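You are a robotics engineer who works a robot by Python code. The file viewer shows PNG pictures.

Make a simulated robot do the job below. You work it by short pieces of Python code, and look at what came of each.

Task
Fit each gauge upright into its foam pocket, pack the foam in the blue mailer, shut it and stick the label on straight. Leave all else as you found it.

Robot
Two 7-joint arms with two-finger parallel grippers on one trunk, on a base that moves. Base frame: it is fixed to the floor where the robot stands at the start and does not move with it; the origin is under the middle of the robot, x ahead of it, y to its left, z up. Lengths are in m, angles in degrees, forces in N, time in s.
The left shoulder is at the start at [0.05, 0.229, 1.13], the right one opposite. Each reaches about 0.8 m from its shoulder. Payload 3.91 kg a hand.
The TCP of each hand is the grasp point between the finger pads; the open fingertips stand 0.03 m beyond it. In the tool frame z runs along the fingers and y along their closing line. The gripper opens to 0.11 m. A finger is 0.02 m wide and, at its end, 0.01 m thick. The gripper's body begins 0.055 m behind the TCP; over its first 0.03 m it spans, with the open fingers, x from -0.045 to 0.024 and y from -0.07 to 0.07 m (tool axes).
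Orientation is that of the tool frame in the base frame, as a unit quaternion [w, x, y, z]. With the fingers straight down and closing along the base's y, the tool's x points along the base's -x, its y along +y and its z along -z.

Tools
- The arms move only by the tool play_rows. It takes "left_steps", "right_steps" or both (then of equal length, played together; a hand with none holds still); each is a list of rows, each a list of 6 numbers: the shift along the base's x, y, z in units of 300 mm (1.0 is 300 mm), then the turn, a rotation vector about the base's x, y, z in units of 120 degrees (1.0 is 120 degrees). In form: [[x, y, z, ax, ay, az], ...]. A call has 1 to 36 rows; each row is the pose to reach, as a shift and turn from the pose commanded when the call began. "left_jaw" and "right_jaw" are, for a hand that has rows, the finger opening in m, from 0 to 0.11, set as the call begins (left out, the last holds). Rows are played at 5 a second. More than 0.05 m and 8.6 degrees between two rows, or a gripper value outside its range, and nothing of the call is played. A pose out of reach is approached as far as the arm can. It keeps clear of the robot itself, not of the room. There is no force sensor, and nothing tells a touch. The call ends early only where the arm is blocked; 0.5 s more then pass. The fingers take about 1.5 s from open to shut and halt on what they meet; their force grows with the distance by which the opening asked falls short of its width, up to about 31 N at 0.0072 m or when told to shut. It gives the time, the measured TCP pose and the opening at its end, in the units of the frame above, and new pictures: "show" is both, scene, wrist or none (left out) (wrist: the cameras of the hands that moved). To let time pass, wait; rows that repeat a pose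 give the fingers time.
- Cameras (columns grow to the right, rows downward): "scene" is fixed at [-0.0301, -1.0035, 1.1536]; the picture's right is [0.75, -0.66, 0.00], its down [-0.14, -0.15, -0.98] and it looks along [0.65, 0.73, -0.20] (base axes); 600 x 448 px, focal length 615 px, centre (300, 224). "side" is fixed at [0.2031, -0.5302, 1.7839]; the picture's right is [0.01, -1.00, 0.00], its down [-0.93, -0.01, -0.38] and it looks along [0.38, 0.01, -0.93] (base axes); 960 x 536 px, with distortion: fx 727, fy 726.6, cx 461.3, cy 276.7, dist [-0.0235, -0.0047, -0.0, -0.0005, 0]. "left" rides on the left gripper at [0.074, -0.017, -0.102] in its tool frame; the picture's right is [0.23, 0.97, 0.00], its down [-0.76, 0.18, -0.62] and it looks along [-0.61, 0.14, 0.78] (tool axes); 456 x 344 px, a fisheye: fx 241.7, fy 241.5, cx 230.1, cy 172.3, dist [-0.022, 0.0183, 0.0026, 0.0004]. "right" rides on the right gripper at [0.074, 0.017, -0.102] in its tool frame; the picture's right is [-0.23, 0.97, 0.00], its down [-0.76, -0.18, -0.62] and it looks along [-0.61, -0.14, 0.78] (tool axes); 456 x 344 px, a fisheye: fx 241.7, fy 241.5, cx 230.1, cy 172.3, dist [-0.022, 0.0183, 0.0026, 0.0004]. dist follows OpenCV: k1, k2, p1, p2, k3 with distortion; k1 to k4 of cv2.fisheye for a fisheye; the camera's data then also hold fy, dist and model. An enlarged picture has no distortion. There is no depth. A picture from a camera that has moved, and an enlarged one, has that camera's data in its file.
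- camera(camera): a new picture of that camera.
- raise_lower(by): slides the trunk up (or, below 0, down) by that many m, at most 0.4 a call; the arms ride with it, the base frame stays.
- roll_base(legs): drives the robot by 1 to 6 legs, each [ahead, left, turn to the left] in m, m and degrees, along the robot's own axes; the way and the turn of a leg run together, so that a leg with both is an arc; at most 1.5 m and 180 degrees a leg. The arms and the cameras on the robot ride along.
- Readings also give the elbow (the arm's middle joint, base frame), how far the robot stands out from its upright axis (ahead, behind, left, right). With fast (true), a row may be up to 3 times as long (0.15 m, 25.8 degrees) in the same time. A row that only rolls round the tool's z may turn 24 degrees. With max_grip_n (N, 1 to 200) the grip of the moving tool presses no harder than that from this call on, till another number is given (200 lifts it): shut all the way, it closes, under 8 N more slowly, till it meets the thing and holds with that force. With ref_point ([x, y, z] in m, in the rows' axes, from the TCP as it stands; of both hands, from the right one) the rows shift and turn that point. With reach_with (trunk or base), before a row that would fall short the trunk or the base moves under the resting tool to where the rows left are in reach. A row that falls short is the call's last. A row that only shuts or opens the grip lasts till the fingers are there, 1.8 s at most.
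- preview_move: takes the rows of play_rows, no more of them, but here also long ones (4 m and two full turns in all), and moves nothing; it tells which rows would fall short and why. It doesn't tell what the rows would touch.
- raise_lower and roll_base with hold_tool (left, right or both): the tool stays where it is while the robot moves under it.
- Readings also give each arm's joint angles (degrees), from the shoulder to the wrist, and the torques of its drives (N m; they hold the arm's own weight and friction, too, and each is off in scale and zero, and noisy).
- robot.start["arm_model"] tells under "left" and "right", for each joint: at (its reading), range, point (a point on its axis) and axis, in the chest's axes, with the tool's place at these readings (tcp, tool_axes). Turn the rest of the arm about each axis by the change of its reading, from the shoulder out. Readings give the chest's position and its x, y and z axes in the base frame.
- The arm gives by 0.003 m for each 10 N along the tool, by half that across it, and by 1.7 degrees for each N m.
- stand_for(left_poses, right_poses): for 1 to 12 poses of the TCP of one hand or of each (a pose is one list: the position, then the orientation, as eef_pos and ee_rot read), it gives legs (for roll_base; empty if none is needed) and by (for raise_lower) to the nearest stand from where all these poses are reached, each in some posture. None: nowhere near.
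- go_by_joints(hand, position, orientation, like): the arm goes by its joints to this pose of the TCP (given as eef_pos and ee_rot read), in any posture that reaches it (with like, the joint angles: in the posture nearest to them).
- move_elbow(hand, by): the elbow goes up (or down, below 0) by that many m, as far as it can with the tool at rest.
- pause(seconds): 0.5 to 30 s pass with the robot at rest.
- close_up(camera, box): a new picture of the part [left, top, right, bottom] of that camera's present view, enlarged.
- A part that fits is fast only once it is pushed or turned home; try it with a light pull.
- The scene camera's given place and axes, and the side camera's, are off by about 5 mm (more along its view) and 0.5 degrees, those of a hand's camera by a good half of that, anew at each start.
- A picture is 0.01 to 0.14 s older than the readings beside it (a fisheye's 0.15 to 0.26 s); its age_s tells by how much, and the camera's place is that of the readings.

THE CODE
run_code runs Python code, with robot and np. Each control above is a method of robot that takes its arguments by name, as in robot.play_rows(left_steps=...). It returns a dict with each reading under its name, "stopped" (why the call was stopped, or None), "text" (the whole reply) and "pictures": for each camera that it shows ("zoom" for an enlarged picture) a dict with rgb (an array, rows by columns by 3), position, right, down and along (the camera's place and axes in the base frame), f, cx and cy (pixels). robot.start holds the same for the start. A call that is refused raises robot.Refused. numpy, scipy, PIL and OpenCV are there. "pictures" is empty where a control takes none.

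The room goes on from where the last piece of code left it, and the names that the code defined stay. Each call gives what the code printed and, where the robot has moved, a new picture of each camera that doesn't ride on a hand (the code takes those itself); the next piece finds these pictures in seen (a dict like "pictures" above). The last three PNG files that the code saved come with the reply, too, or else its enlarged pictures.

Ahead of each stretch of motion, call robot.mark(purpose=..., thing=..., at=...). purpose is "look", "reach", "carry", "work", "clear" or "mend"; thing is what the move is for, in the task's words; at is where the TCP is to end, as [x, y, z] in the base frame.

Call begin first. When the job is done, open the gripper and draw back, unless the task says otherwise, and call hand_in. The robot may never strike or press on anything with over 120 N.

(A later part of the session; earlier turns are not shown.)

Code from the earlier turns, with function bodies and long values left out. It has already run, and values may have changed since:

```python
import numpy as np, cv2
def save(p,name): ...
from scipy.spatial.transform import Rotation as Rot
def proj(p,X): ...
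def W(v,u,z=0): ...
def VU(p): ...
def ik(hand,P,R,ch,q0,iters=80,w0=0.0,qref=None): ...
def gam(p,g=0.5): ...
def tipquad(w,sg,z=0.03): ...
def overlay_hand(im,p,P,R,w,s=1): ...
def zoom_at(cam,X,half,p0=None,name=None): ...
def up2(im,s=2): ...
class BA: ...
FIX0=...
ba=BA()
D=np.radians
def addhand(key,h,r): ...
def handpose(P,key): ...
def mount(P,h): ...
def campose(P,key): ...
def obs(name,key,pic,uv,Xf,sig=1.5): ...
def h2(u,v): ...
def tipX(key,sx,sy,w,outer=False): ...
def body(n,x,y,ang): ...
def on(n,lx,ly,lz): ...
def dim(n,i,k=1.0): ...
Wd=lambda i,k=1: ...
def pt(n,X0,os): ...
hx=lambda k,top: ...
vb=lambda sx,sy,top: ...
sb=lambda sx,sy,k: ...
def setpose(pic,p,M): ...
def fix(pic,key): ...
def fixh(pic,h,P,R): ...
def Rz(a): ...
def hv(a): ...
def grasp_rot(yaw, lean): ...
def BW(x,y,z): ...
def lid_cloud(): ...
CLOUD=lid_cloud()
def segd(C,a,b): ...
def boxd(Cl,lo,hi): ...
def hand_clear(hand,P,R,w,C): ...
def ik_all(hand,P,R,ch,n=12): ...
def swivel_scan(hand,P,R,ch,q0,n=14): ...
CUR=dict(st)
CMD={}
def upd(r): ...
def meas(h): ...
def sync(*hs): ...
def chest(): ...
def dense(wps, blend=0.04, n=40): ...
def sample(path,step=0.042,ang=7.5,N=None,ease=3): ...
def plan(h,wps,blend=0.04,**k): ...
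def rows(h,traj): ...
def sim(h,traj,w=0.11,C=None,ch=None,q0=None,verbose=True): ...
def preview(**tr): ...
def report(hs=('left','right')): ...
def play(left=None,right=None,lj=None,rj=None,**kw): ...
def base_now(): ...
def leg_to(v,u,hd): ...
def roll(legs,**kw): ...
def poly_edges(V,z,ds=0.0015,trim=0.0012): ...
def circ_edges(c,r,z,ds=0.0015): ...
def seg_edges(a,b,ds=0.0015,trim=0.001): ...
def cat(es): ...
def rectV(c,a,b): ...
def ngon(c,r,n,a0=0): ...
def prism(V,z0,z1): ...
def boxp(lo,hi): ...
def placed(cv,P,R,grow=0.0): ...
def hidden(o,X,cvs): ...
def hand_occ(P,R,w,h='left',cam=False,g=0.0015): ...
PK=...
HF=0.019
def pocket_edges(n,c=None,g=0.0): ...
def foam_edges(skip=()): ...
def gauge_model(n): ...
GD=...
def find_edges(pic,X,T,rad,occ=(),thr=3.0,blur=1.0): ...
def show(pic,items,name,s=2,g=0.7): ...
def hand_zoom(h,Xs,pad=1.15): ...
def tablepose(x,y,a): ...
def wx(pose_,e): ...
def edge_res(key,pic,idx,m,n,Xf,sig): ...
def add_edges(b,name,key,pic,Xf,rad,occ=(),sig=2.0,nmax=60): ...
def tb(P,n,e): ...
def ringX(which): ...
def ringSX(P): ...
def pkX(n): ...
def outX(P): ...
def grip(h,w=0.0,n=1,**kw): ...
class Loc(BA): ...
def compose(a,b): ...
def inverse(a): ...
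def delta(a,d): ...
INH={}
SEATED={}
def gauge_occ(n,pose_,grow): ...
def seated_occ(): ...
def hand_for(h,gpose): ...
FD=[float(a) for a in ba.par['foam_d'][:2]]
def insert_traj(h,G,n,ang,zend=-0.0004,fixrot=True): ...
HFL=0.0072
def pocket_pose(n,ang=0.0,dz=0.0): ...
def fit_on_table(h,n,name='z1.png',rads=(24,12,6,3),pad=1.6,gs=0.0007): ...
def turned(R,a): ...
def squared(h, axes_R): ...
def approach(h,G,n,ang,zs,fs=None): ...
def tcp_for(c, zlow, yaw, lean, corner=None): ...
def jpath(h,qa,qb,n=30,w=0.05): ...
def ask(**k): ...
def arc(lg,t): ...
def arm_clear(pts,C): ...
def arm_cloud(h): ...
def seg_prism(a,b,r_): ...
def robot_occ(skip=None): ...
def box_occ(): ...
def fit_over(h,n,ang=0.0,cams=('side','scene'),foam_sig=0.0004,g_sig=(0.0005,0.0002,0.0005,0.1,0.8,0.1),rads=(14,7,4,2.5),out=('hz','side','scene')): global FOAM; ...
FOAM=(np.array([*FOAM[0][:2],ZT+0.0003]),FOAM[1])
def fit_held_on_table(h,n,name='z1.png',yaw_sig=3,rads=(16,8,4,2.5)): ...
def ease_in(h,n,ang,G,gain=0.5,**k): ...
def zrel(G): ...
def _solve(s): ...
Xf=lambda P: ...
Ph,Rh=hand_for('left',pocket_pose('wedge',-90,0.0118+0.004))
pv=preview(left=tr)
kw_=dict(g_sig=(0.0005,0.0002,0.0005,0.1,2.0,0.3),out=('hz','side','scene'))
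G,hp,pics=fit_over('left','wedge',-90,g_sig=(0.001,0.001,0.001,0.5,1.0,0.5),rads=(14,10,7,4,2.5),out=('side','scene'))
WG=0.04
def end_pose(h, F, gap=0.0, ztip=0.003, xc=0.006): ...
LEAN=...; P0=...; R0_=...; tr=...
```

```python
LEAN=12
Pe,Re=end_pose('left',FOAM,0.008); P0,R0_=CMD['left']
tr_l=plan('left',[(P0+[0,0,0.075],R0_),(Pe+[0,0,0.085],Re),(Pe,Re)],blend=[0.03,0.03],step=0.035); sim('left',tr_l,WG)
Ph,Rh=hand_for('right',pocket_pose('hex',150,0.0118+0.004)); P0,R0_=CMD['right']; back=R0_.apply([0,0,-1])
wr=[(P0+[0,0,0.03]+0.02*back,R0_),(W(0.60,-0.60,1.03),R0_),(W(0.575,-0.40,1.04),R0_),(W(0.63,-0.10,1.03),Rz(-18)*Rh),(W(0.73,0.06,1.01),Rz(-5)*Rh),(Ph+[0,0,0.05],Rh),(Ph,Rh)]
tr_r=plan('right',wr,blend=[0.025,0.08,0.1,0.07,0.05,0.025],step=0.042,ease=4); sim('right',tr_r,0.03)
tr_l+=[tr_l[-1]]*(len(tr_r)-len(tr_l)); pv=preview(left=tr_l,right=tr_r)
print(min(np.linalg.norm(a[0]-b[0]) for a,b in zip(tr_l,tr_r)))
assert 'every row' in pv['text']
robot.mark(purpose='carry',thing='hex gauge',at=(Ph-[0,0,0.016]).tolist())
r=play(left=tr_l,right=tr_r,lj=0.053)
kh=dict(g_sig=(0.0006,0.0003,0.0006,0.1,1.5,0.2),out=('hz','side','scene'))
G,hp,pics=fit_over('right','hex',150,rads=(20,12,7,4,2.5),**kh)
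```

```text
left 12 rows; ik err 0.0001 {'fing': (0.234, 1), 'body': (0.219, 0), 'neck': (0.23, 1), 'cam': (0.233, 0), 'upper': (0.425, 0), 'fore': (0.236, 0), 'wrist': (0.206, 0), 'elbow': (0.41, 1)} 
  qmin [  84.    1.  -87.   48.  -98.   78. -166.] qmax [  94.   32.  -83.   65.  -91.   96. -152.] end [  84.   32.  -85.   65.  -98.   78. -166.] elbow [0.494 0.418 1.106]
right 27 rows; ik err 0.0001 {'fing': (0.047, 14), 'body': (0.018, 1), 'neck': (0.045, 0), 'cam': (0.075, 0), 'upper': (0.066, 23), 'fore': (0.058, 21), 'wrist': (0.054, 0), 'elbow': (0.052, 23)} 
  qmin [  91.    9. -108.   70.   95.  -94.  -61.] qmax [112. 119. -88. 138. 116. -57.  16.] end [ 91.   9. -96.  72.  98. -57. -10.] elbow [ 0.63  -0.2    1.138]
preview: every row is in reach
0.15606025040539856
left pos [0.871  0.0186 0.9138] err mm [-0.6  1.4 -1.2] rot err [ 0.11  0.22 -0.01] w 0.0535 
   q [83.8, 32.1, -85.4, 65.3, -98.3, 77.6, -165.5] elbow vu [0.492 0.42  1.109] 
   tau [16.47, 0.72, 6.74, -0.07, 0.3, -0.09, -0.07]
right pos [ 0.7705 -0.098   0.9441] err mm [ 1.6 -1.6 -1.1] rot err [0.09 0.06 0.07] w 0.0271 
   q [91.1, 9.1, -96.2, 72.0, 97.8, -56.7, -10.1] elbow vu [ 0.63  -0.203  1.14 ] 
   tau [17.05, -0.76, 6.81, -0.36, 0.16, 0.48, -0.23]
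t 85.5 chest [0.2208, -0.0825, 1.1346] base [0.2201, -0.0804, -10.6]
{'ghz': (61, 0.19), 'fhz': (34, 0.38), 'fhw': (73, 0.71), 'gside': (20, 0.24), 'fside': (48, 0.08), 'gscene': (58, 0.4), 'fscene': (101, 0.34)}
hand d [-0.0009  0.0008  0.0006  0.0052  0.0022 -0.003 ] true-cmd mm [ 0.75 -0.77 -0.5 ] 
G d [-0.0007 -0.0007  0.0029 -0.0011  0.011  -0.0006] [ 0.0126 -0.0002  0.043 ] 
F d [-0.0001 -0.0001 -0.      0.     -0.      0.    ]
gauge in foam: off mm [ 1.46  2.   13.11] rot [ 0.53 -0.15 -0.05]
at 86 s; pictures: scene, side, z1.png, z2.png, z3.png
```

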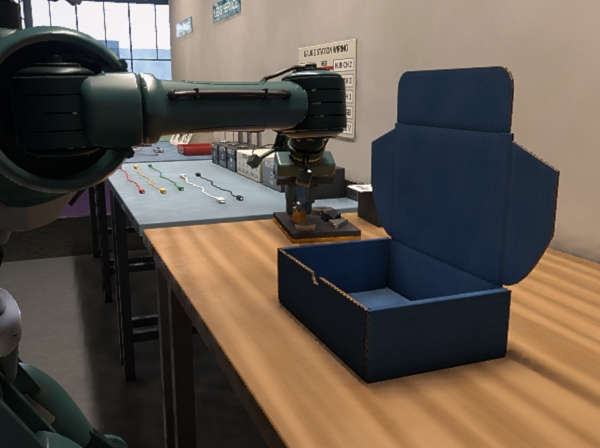

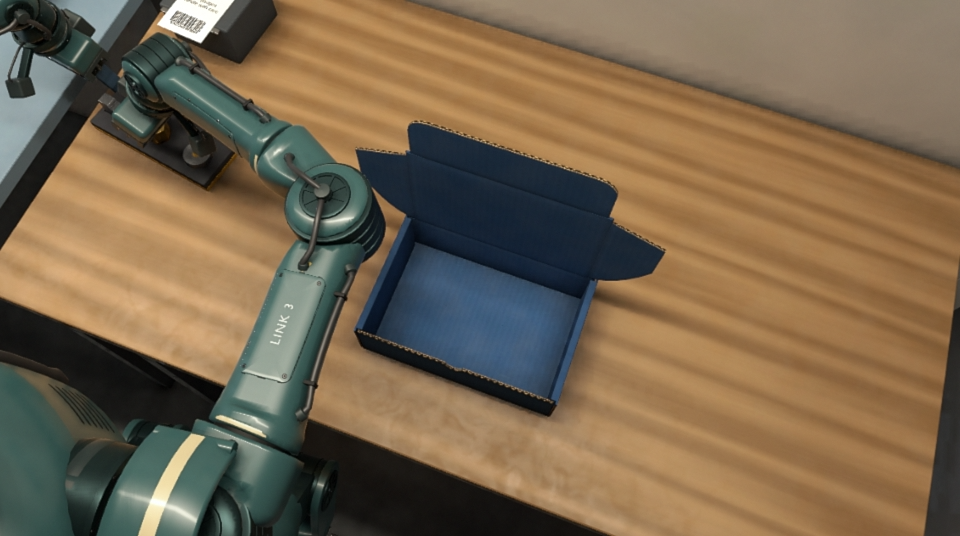

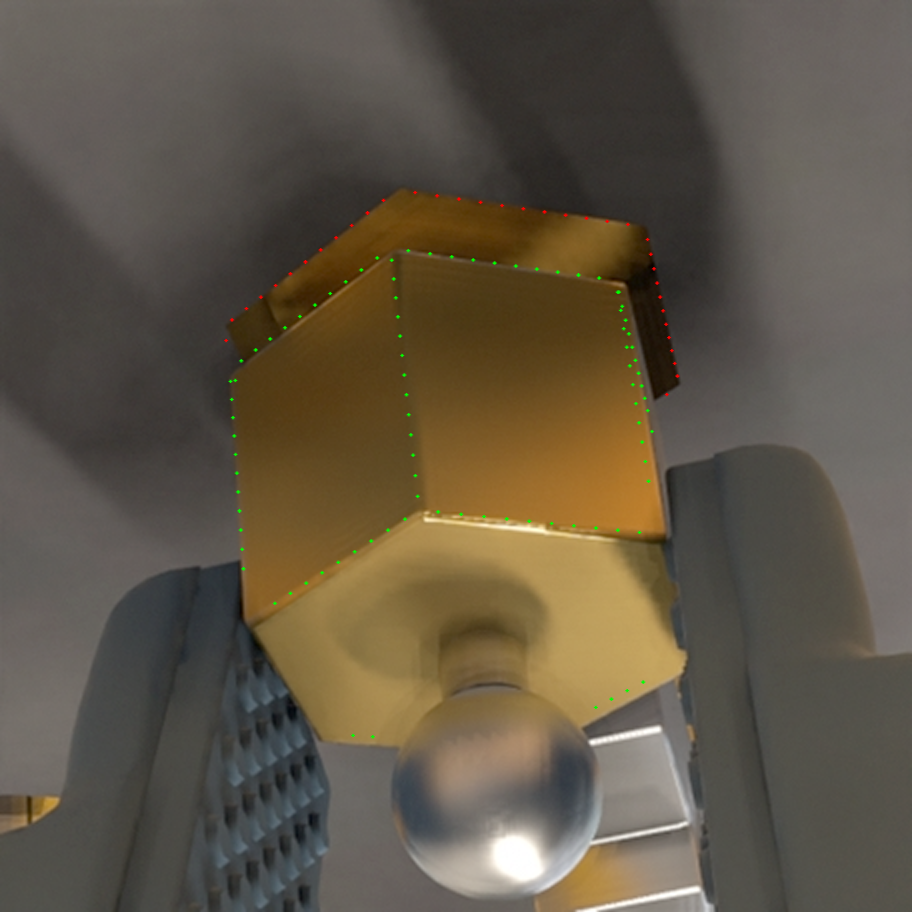

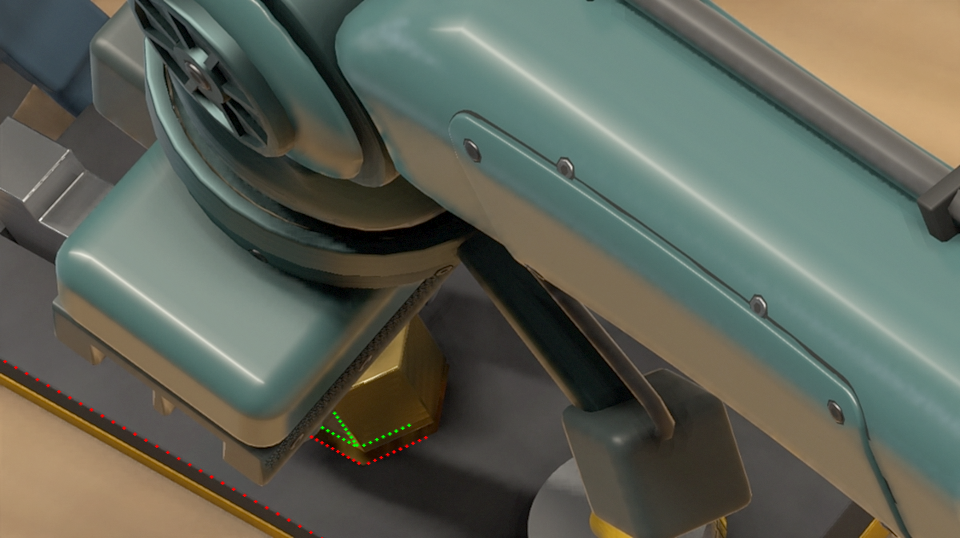

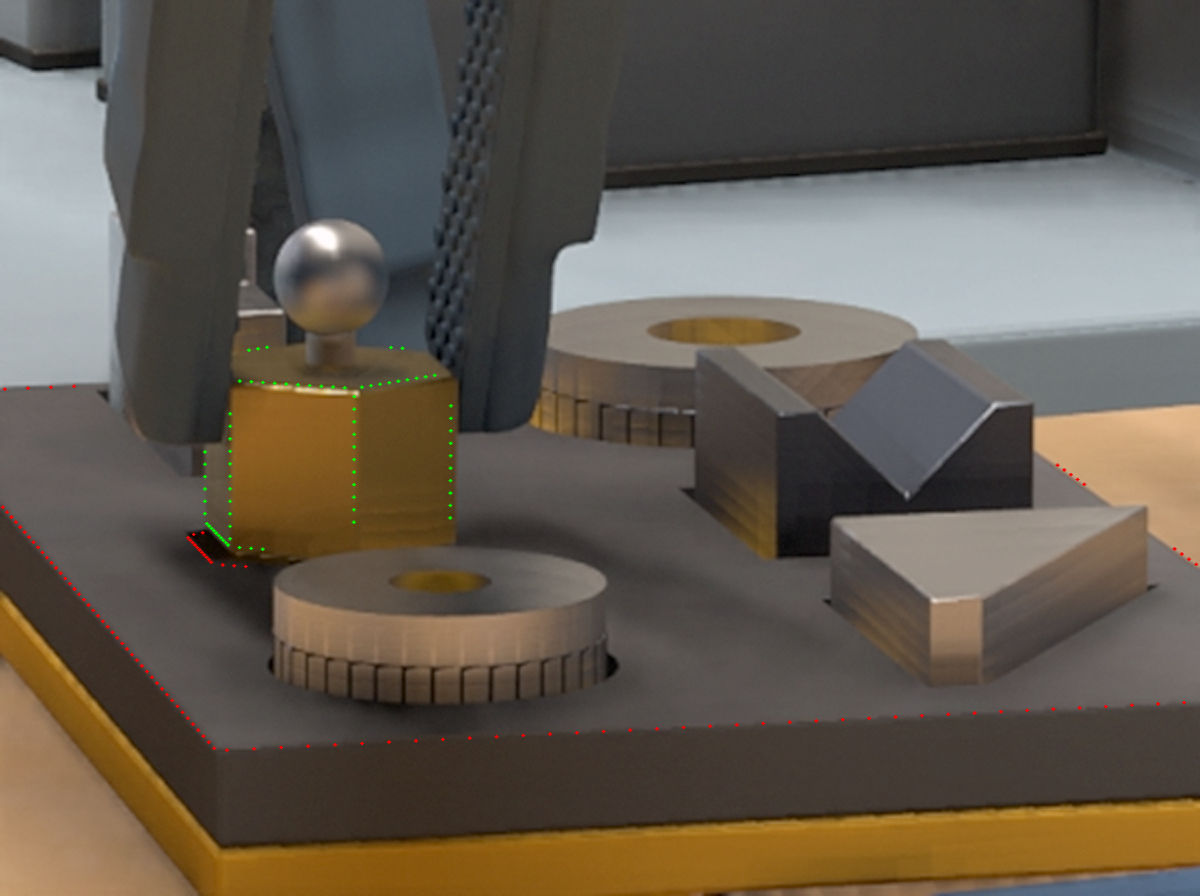

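```python
def fit_hex(free=True,rads=(10,7,4,2.5)):
    n='hex'; h='right'; L=Loc(); key=L.hand(h); kl=L.hand('left'); F0=FOAM; G0=INH[h]; w=CUR['right_width']
    d0=np.array(GD[n]); e0=gauge_model(n)[0]; Js=[]
    for i in range(2):
        d=d0.copy(); d[i]+=1e-7; GD[n]=tuple(d); Js.append((gauge_model(n)[0][0]-e0[0])/1e-7)
    GD[n]=tuple(d0)
    L.add('G',np.zeros(6),[.001,.0004,.001,D(.1),D(1),D(.3)]); L.add('d',np.zeros(2),0.0005 if free else 1e-5)
    for c_ in ('side','scene'): L.add(c_,ba.par[c_],[.0003]*3+[D(.01)]*3)
    gp=lambda P: compose(handpose(P,key),delta(G0,P['G']))
    zb=compose(inverse(F0),gp(L.P()))[0][2]; k_=e0[0][:,2]>(HF-zb+0.002 if zb<HF-0.002 else -1)
    Xg=lambda P: wx(gp(P),((e0[0]+sum(J*x for J,x in zip(Js,P['d'])))[k_],e0[1][k_])); fe=wx(F0,foam_edges(skip=[k for k in SEATED if k!=n])); Xfo=lambda P: fe
    near=np.vstack([Xg(L.P())[0],wx(F0,pocket_edges(n))[0]])
    pics=[(key,hand_zoom(h,near,1.5),'hz'),(key,hand_zoom(h,near,4.5),'hw'),('side',hand_zoom('side',near,2.5),'side'),('scene',hand_zoom('scene',near,2.2),'scene'),(kl,hand_zoom('left',near,2.2),'left')]
    so=[c for m,l in SEATED.items() if m!=n for c in gauge_occ(m,compose(FOAM,l),0.001)]; ro=robot_occ(h)
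    occs=lambda P,k: hand_occ(*handpose(P,key),w,h,cam=(k!=key),g=0.0005)+so+(ro if k in FIX0 else hand_occ(*meas('left'),CUR['left_width']))
    for rad in rads:
        P=L.P()
        for k,pic,nm in pics:
            occ=occs(P,k); r_=max(2,rad*(1 if nm in('hz','left') else 0.6))
            if nm!='hw': L.edges('g'+nm,k,pic,Xg,r_,occ+gauge_occ(n,gp(P),-0.0007),2.0,150)
            L.edges('f'+nm,k,pic,Xfo,r_,occ+gauge_occ(n,gp(P),0.001),1.5,150)
        L.solve()
    P=L.P(); INH[h]=delta(G0,P['G']); GD[n]=tuple(d0+P['d']); G=gp(P); relF=compose(inverse(FOAM),G); rel=compose(inverse(pocket_pose(n,150)),G)
    print(L.rms(),GD[n],INH[h][0],'true-cmd',((handpose(P,key)[0]-CMD[h][0])*1000).round(2)); print('gauge in foam: off mm',((relF[0]-[*PK[n],HFL])*1000).round(2),'rot',np.degrees(rel[1].as_rotvec()).round(2))
    for i,j in enumerate((0,3,4)):
        k,pic,nm=pics[j]; occ=occs(P,k)
        show(setpose(pic,*campose(P,k)),[(Xg(P)[0],occ+gauge_occ(n,G,-0.0003),(0,255,0)),(fe[0],occ+gauge_occ(n,G,0.0005),(255,0,0))],'z%d.png'%(i+1),2)
    return G
GD['hex']=(0.0159,0.0206); INH['right'][0][:]+=[0,0.0003,-0.0005]
G=fit_hex()
```

```text
{'ghz': (85, 0.2), 'fhz': (35, 0.21), 'fhw': (90, 0.27), 'gside': (19, 0.15), 'fside': (81, 0.05), 'gscene': (54, 0.32), 'fscene': (75, 0.27), 'gleft': (91, 0.34), 'fleft': (75, 0.09)} (np.float64(0.015967476880261487), np.float64(0.02054289229301679)) [0.0121 0.0001 0.0432] true-cmd [-0.18 -1.69  0.8 ]
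gauge in foam: off mm [ 1.16  1.26 14.5 ] rot [-0.49 -0.23  0.08]
at 86 s; pictures: z1.png, z2.png, z3.png
```

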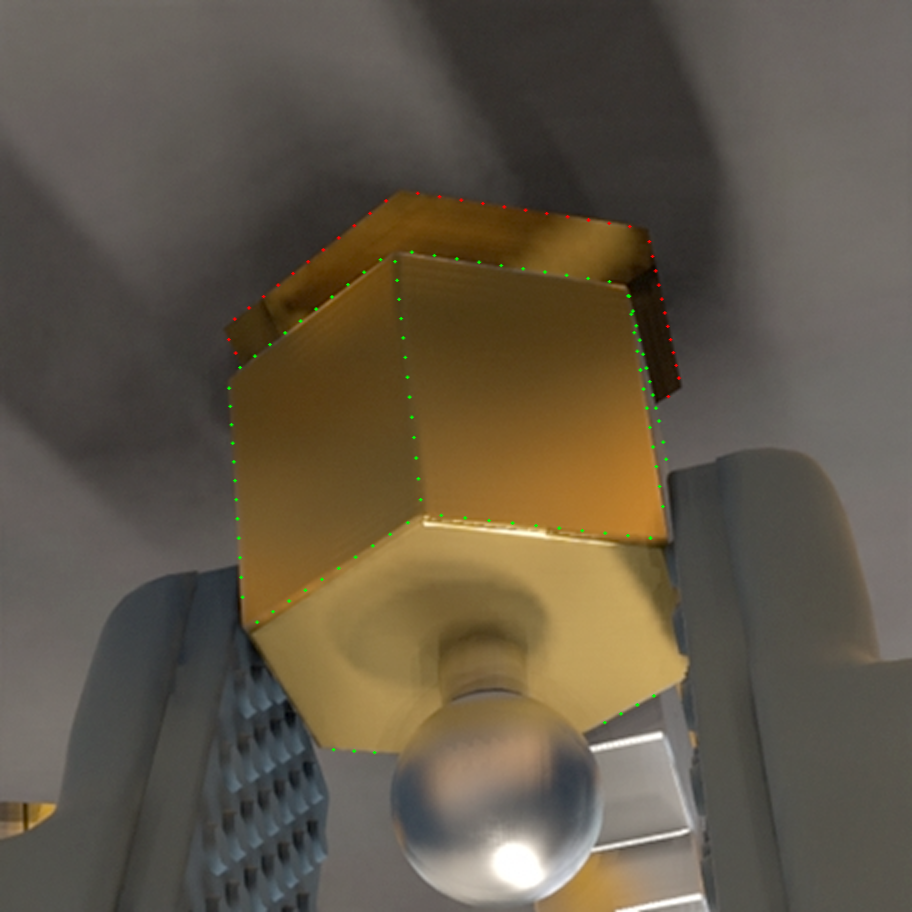

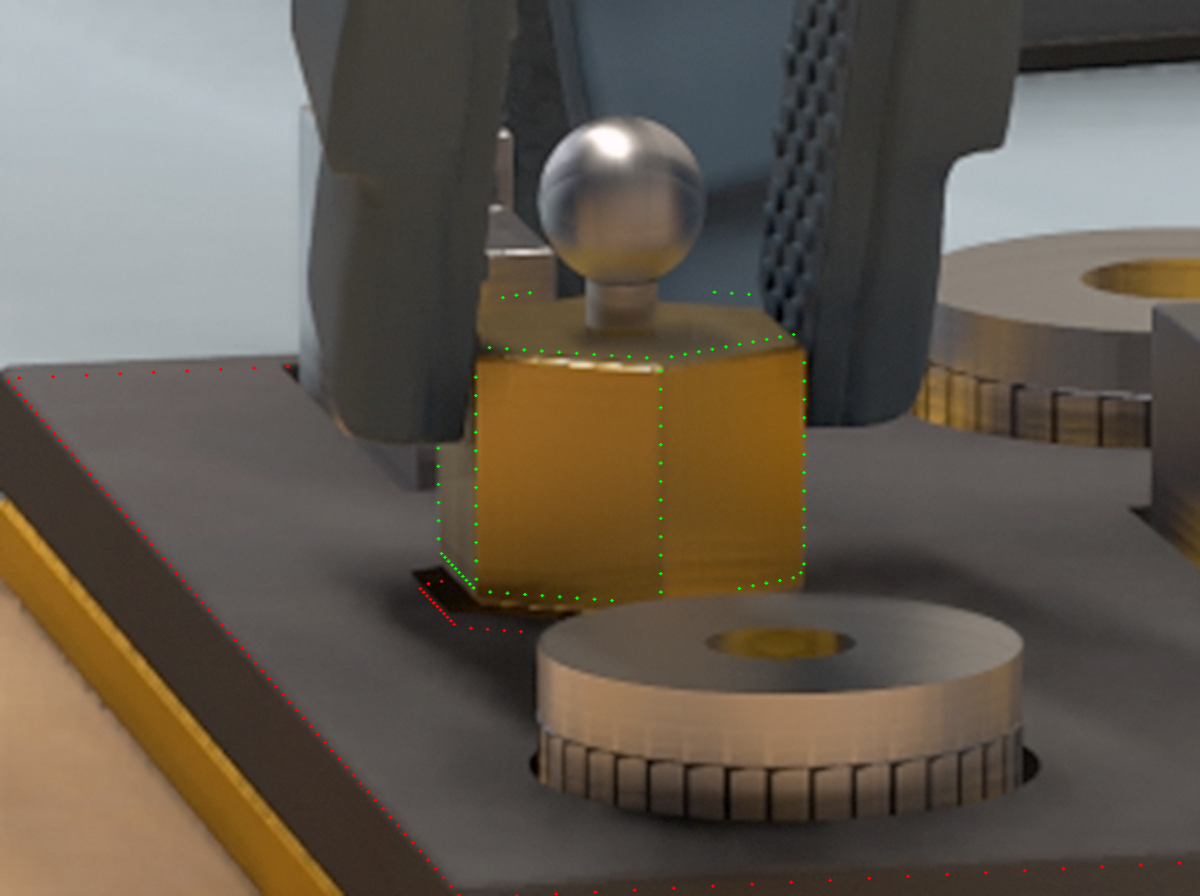

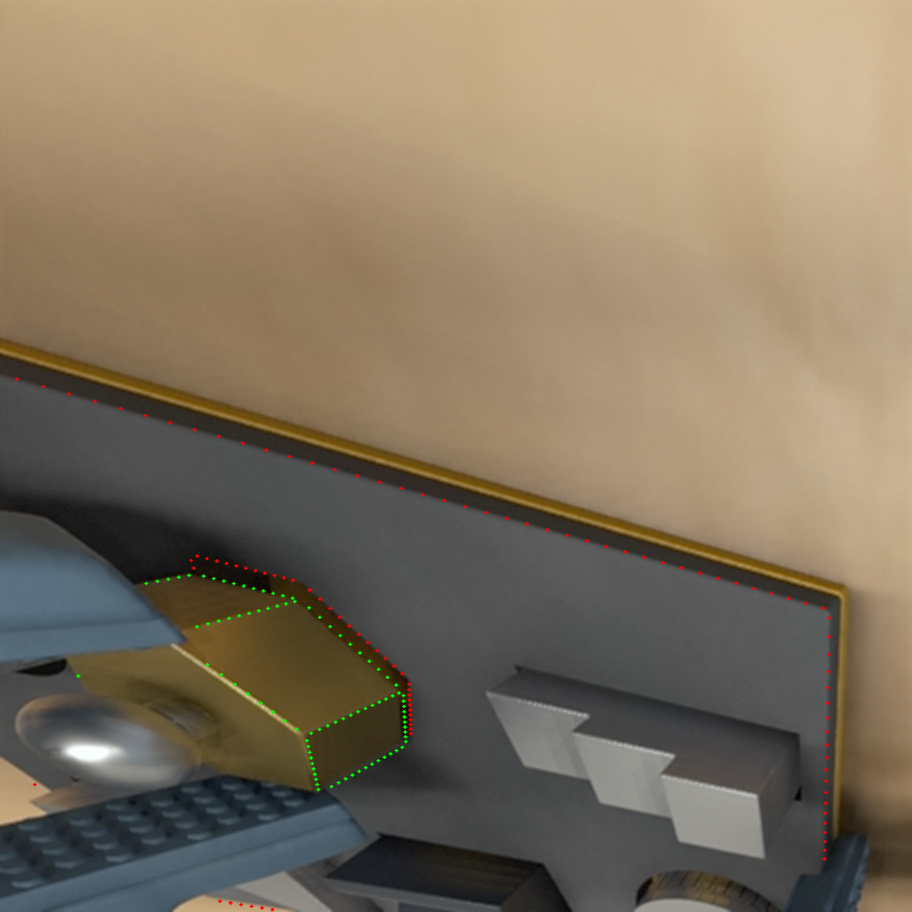

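```python
near=np.vstack([wx(G,gauge_model('hex')[0])[0],wx(FOAM,pocket_edges('hex'))[0]])
pl=hand_zoom('left',near,1.1); save(up2(gam(pl,0.6)),'z1.png')
psc=hand_zoom('scene',near,1.1); save(up2(gam(psc,0.5)),'z2.png')
psd=hand_zoom('side',near,1.2); save(gam(psd,0.5),'z3.png')
V6=np.c_[ngon(PK['hex'],0.0169,6,30),np.full(6,HF)]; Vw=FOAM[0]+FOAM[1].apply(V6)
H6=G[0]+G[1].apply(np.c_[ngon((0,0),GD['hex'][0],6),np.zeros(6)])
for nm,p_,s_ in (('left',pl,2),('scene',psc,2),('side',psd,1)): print(nm,'pocket',(proj(p_,Vw)*s_).round(0).tolist(),'\n hex',(proj(p_,H6)*s_).round(0).tolist())
```

```text
left pocket [[681.0, 641.0], [673.0, 459.0], [336.0, 154.0], [-12.0, 67.0], [72.0, 321.0], [416.0, 584.0]] 
 hex [[334.0, 210.0], [8.0, 129.0], [88.0, 364.0], [414.0, 610.0], [665.0, 665.0], [655.0, 495.0]]
scene pocket [[817.0, 610.0], [564.0, 594.0], [364.0, 631.0], [416.0, 686.0], [673.0, 703.0], [874.0, 664.0]] 
 hex [[391.0, 584.0], [441.0, 638.0], [685.0, 655.0], [874.0, 617.0], [819.0, 564.0], [580.0, 548.0]]
side pocket [[552.0, 212.0], [406.0, 276.0], [380.0, 408.0], [502.0, 475.0], [648.0, 409.0], [672.0, 278.0]] 
 hex [[376.0, 377.0], [492.0, 441.0], [631.0, 380.0], [653.0, 255.0], [538.0, 192.0], [400.0, 253.0]]
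at 86 s; pictures: z1.png, z2.png, z3.png
```

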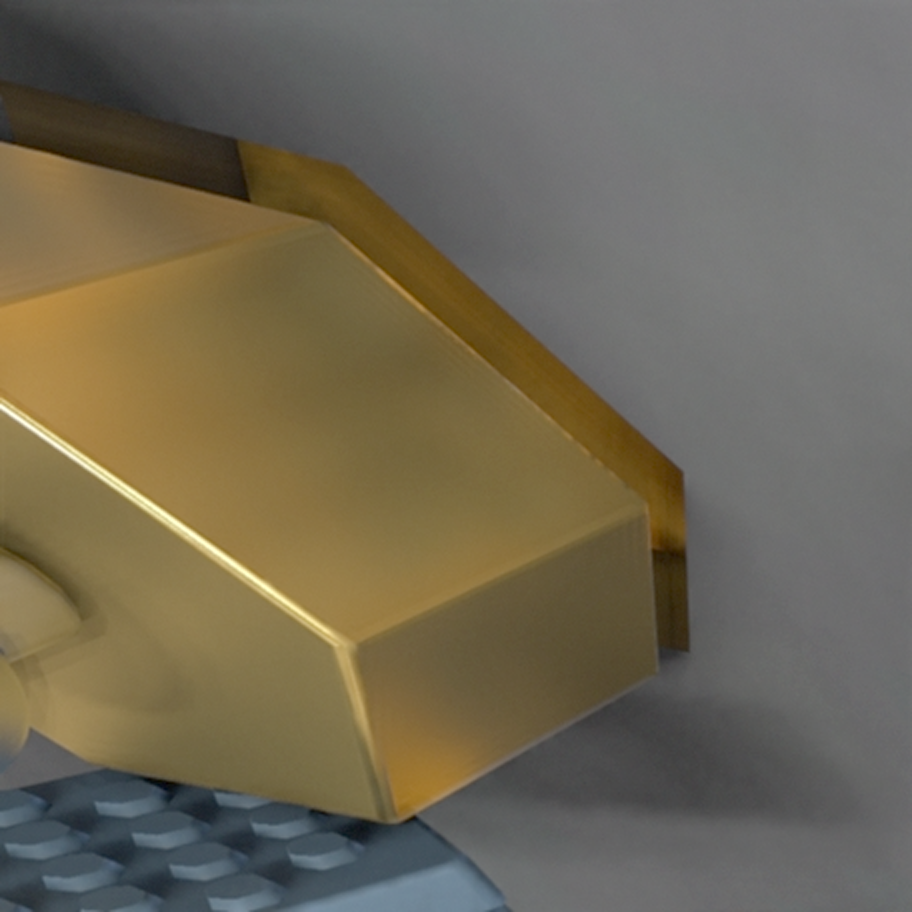

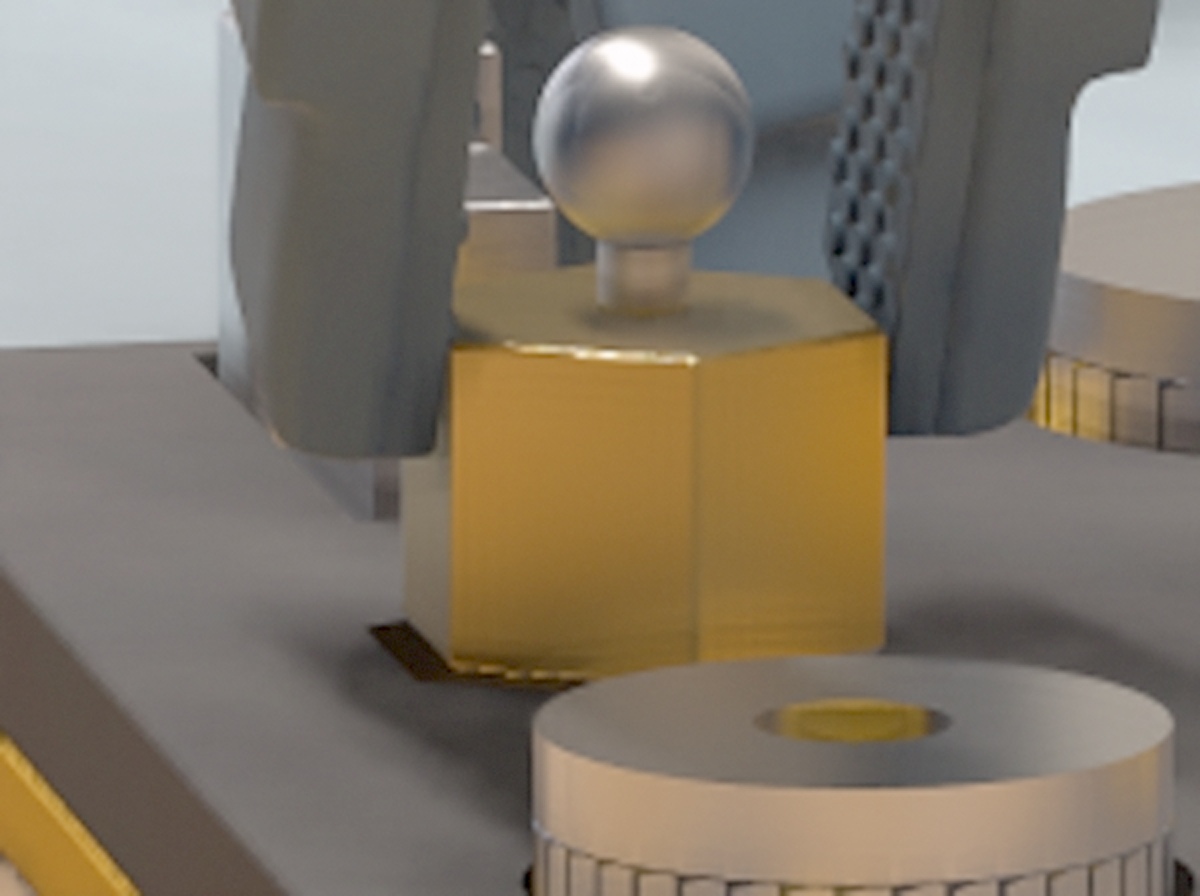

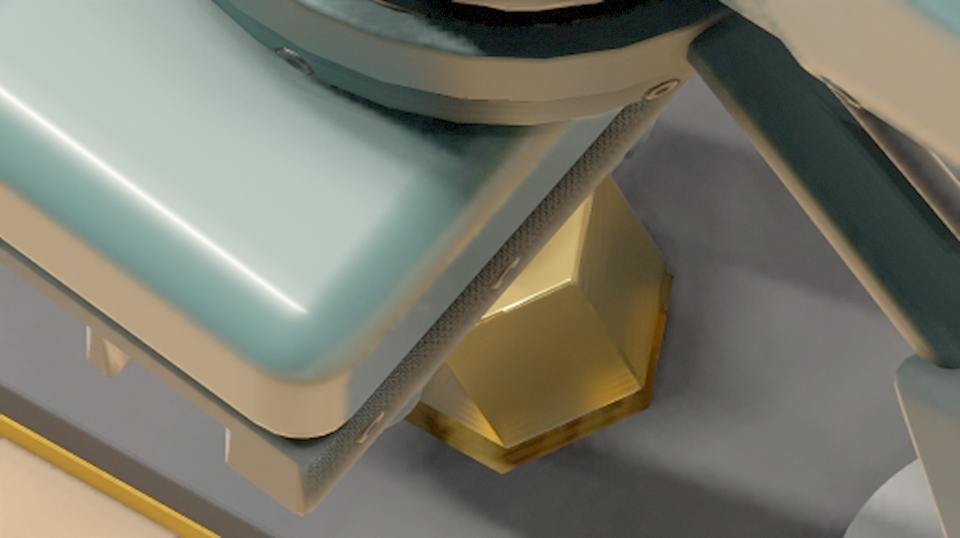

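```python
print(pl['age_s'],psc['age_s'])
r=upd(robot.pause(seconds=0.5)); report()
G=fit_hex(free=False,rads=(20,14,8,4,2.5))
```

```text
0.192 0.035
left pos [0.871  0.0184 0.9141] err mm [-0.6  1.2 -0.9] rot err [ 0.11  0.22 -0.01] w 0.0535 
   q [83.8, 32.1, -85.3, 65.3, -98.3, 77.6, -165.5] elbow vu [0.492 0.42  1.109] 
   tau [16.13, 1.02, 6.75, 0.21, 0.25, -0.16, -0.07]
right pos [ 0.7705 -0.0981  0.9445] err mm [ 1.6 -1.7 -0.7] rot err [ 0.14 -0.07  0.2 ] w 0.0271 
   q [91.1, 9.1, -96.2, 72.0, 97.8, -56.8, -10.1] elbow vu [ 0.633 -0.201  1.139] 
   tau [17.53, -0.54, 6.9, -0.22, 0.14, 0.58, -0.23]
t 86.0 chest [0.2208, -0.0825, 1.1346] base [0.2201, -0.0804, -10.6]
{'ghz': (89, 0.32), 'fhz': (24, 0.12), 'fhw': (86, 0.15), 'gside': (23, 0.22), 'fside': (83, 0.07), 'gscene': (70, 0.26), 'fscene': (106, 0.38), 'gleft': (72, 0.44), 'fleft': (64, 0.27)} (np.float64(0.015969782540871245), np.float64(0.02054344872154269)) [ 0.0119 -0.      0.0434] true-cmd [-0.03 -2.89 -0.71]
gauge in foam: off mm [ 1.82  0.58 12.92] rot [-0.3  -0.76 -0.57]
at 86 s; pictures: scene, side, z1.png, z2.png, z3.png
```

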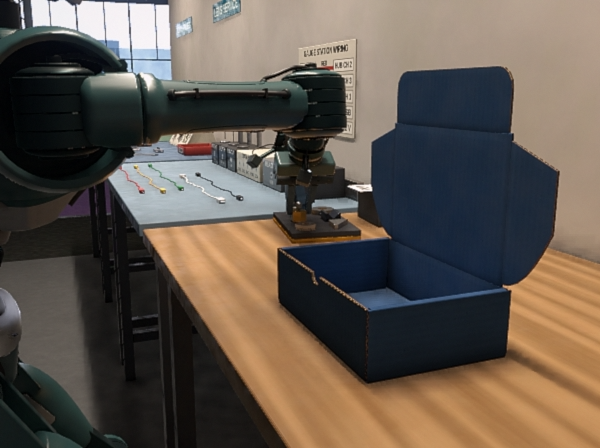

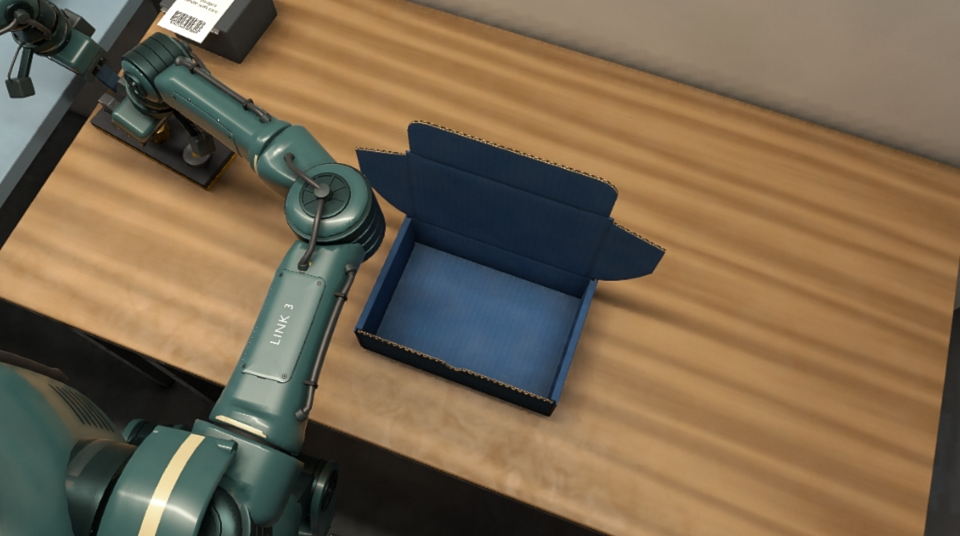

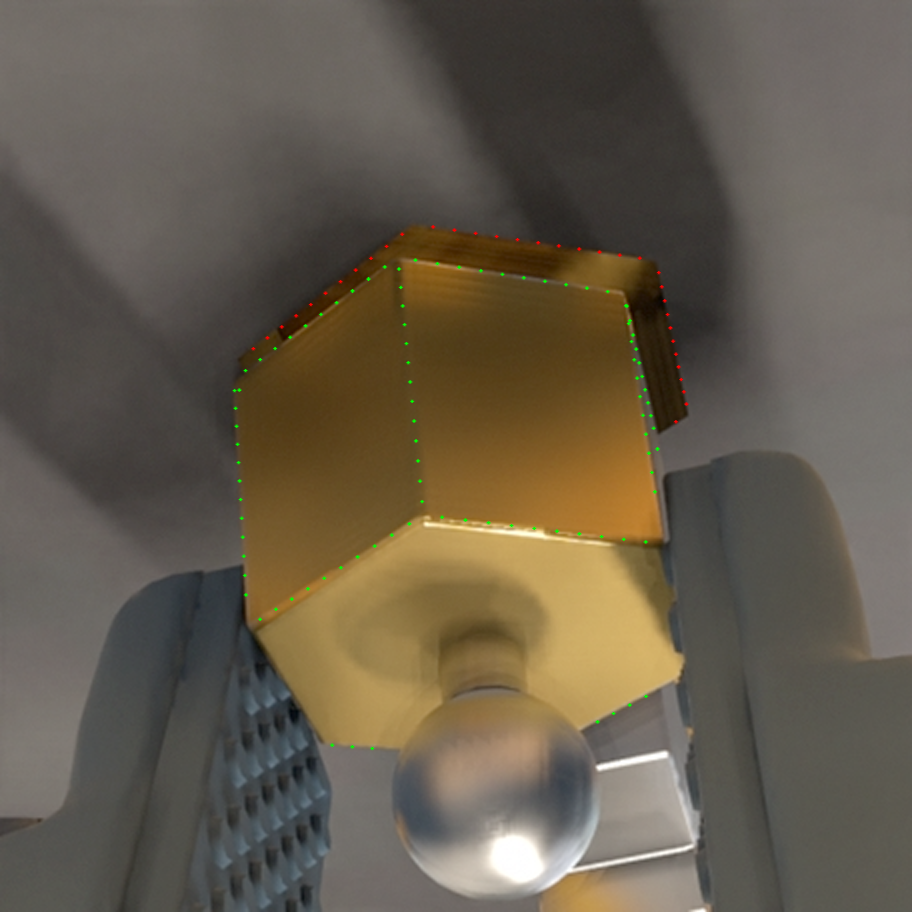

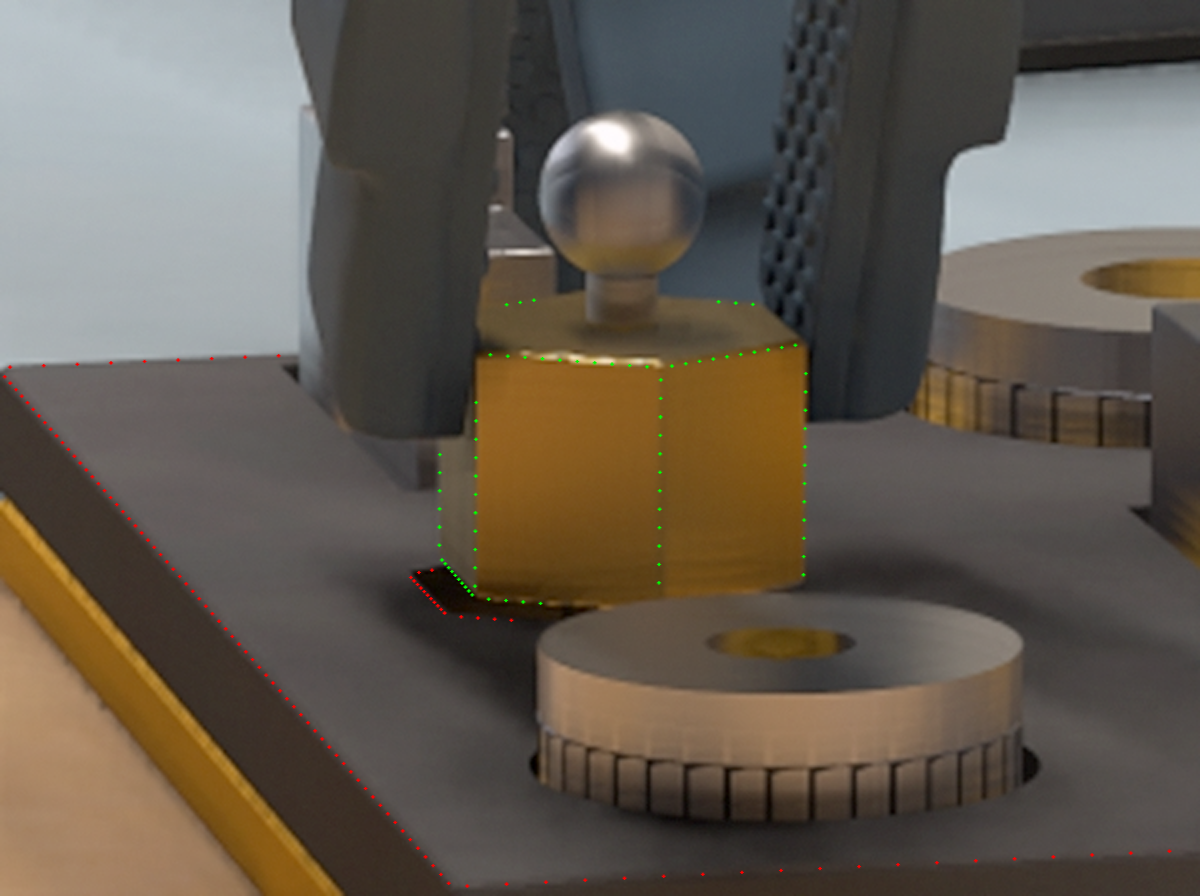

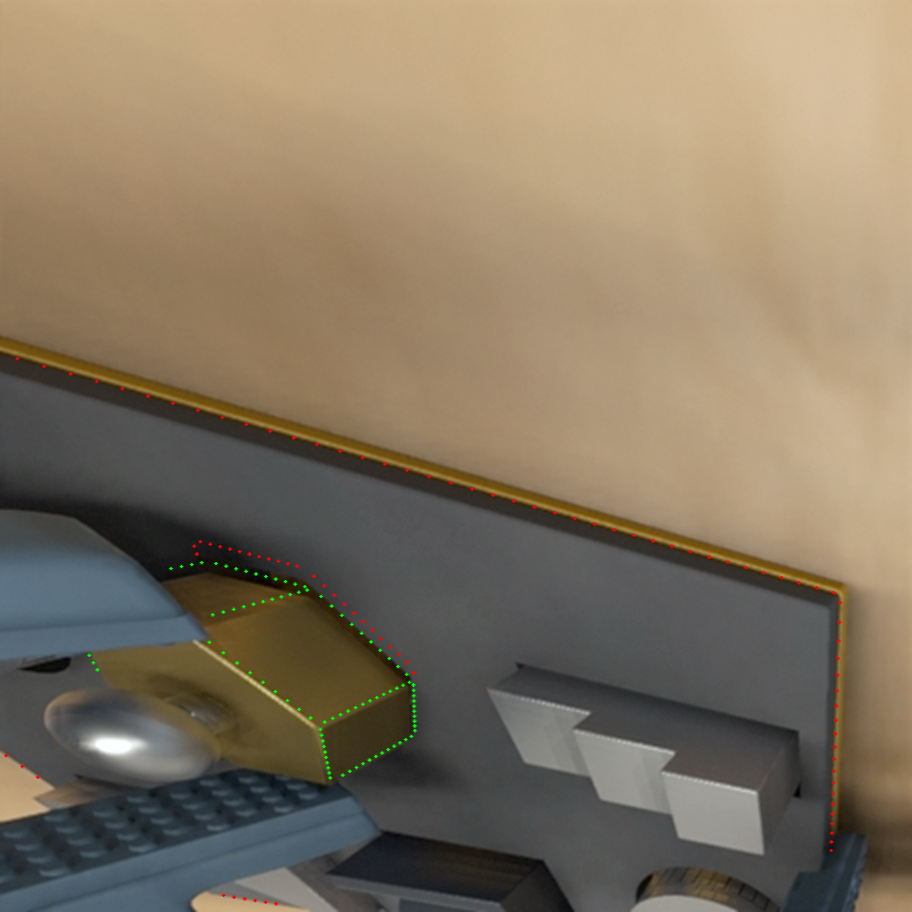

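```python
P0,R0_=CMD['right']; Fr=FOAM[1]
tr=[(P0+Fr.apply(np.array(d)/1000),R0_) for d in ([-0.7,-0.7,-0.2],[-1.0,-0.9,-0.9],[-1.2,-0.9,-1.8],[-1.3,-0.9,-3.0],[-1.3,-0.9,-4.6],[-1.3,-0.9,-4.8])]
r=play(right=tr)
kh=dict(g_sig=(0.0004,0.0002,0.0004,0.1,1.5,0.2),out=('hz','scene'))
G,hp,pics=fit_over('right','hex',150,rads=(14,10,7,4,2.5),**kh)
```

```text
right pos [ 0.7669 -0.0977  0.9396] err mm [-0.4 -1.1 -0.8] rot err [ 0.14 -0.07  0.2 ] w 0.0271 
   q [90.9, 9.4, -96.4, 72.8, 97.3, -56.4, -9.5] elbow vu [ 0.633 -0.205  1.137] 
   tau [16.34, -0.8, 6.59, -0.33, 0.09, 0.64, -0.2]
t 87.6 chest [0.2208, -0.0825, 1.1346] base [0.2201, -0.0804, -10.6]
{'ghz': (38, 0.14), 'fhz': (6, 0.14), 'fhw': (46, 0.11), 'gside': (4, 0.38), 'fside': (29, 0.09), 'gscene': (46, 0.27), 'fscene': (86, 0.21)}
hand d [-0.0009 -0.0009  0.0022 -0.0001 -0.0006 -0.0014] true-cmd mm [-1.27 -2.07  1.34] 
G d [ 0.0001  0.     -0.0003 -0.0001 -0.0017  0.0006] [ 0.012  -0.      0.0431] 
F d [-0.0001  0.     -0.      0.      0.     -0.0002]
gauge in foam: off mm [-0.83 -0.47 10.37] rot [-0.45 -0.7  -0.46]
at 88 s; pictures: scene, side, z1.png, z2.png
```

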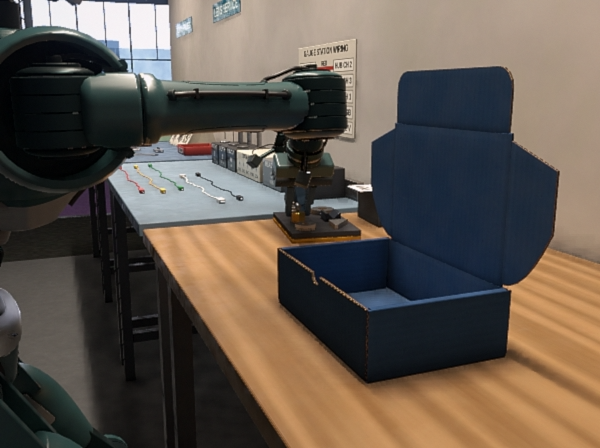

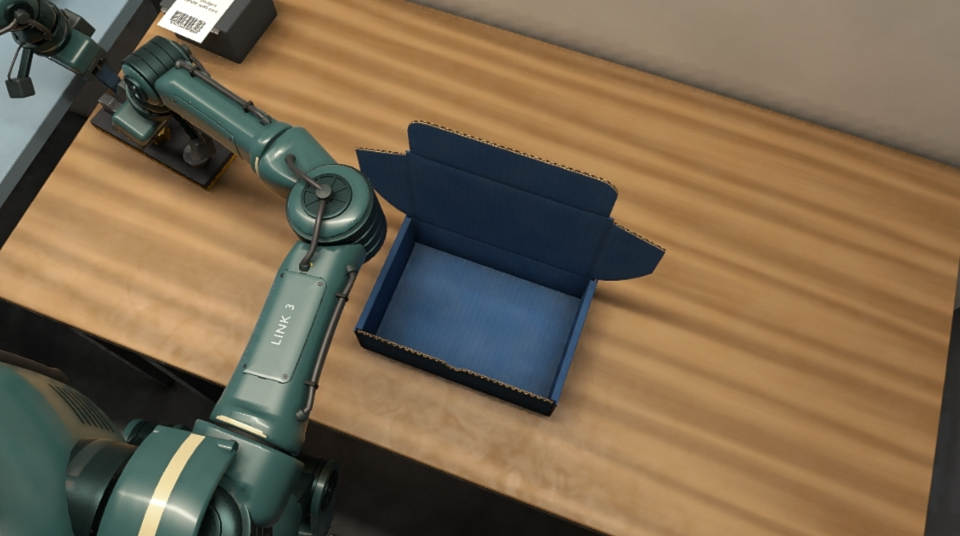

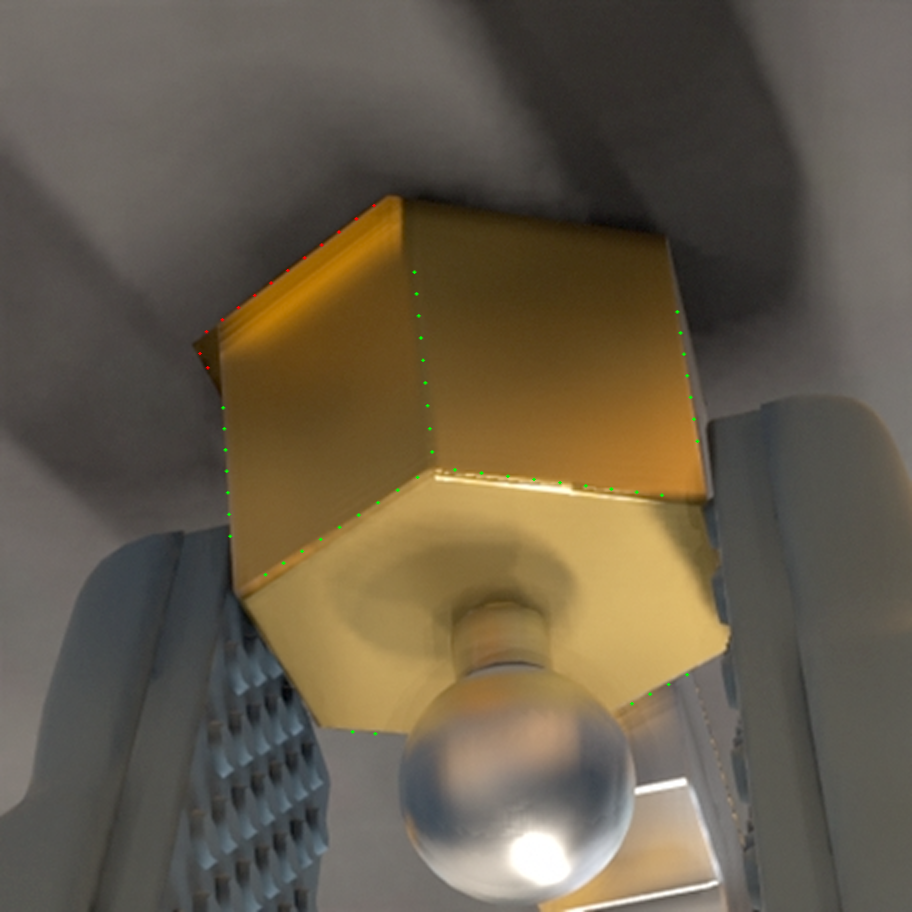

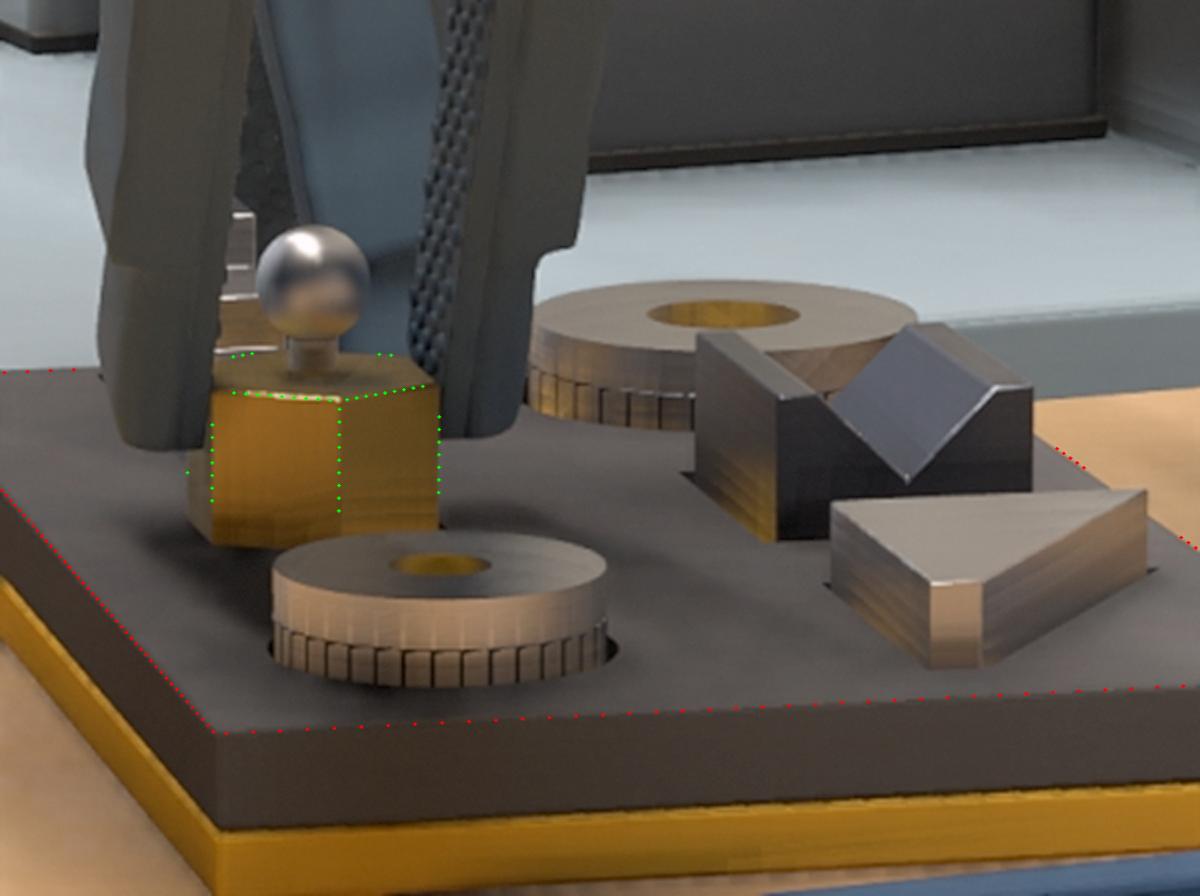

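```python
P0,R0_=CMD['right']
tr=[(P0+Fr.apply(np.array(d)/1000),R0_) for d in ([0.5,0.3,-0.5],[0.6,0.4,-2.0],[0.6,0.4,-4.0],[0.6,0.4,-5.0],[0.6,0.4,-5.1])]
r=play(right=tr)
G,hp,pics=fit_over('right','hex',150,rads=(14,10,7,4,2.5),**kh)
```

```text
right pos [ 0.7689 -0.0974  0.936 ] err mm [ 0.9 -0.9  0.7] rot err [0.07 0.05 0.16] w 0.0271 
   q [90.3, 8.9, -96.4, 72.0, 97.0, -56.2, -9.8] elbow vu [ 0.633 -0.198  1.132] 
   tau [17.6, -1.47, 6.74, 0.15, 0.1, 0.77, -0.15]
t 88.9 chest [0.2207, -0.0826, 1.1346] base [0.2201, -0.0804, -10.6]
{'ghz': (36, 0.23), 'fhz': (29, 0.11), 'fhw': (68, 0.12), 'fside': (38, 0.12), 'gscene': (34, 0.57), 'fscene': (99, 0.25)}
hand d [-0.0008 -0.0006  0.0003 -0.0001 -0.0022 -0.0021] true-cmd mm [ 0.04 -1.48  0.94] 
G d [ 0.0002  0.0001 -0.      0.0002  0.0058  0.0005] [0.0121 0.0001 0.0431] 
F d [ 0.0001  0.0002 -0.      0.      0.     -0.0003]
gauge in foam: off mm [0.53 0.7  4.8 ] rot [-0.11 -0.49 -0.56]
at 89 s; pictures: scene, side, z1.png, z2.png
```

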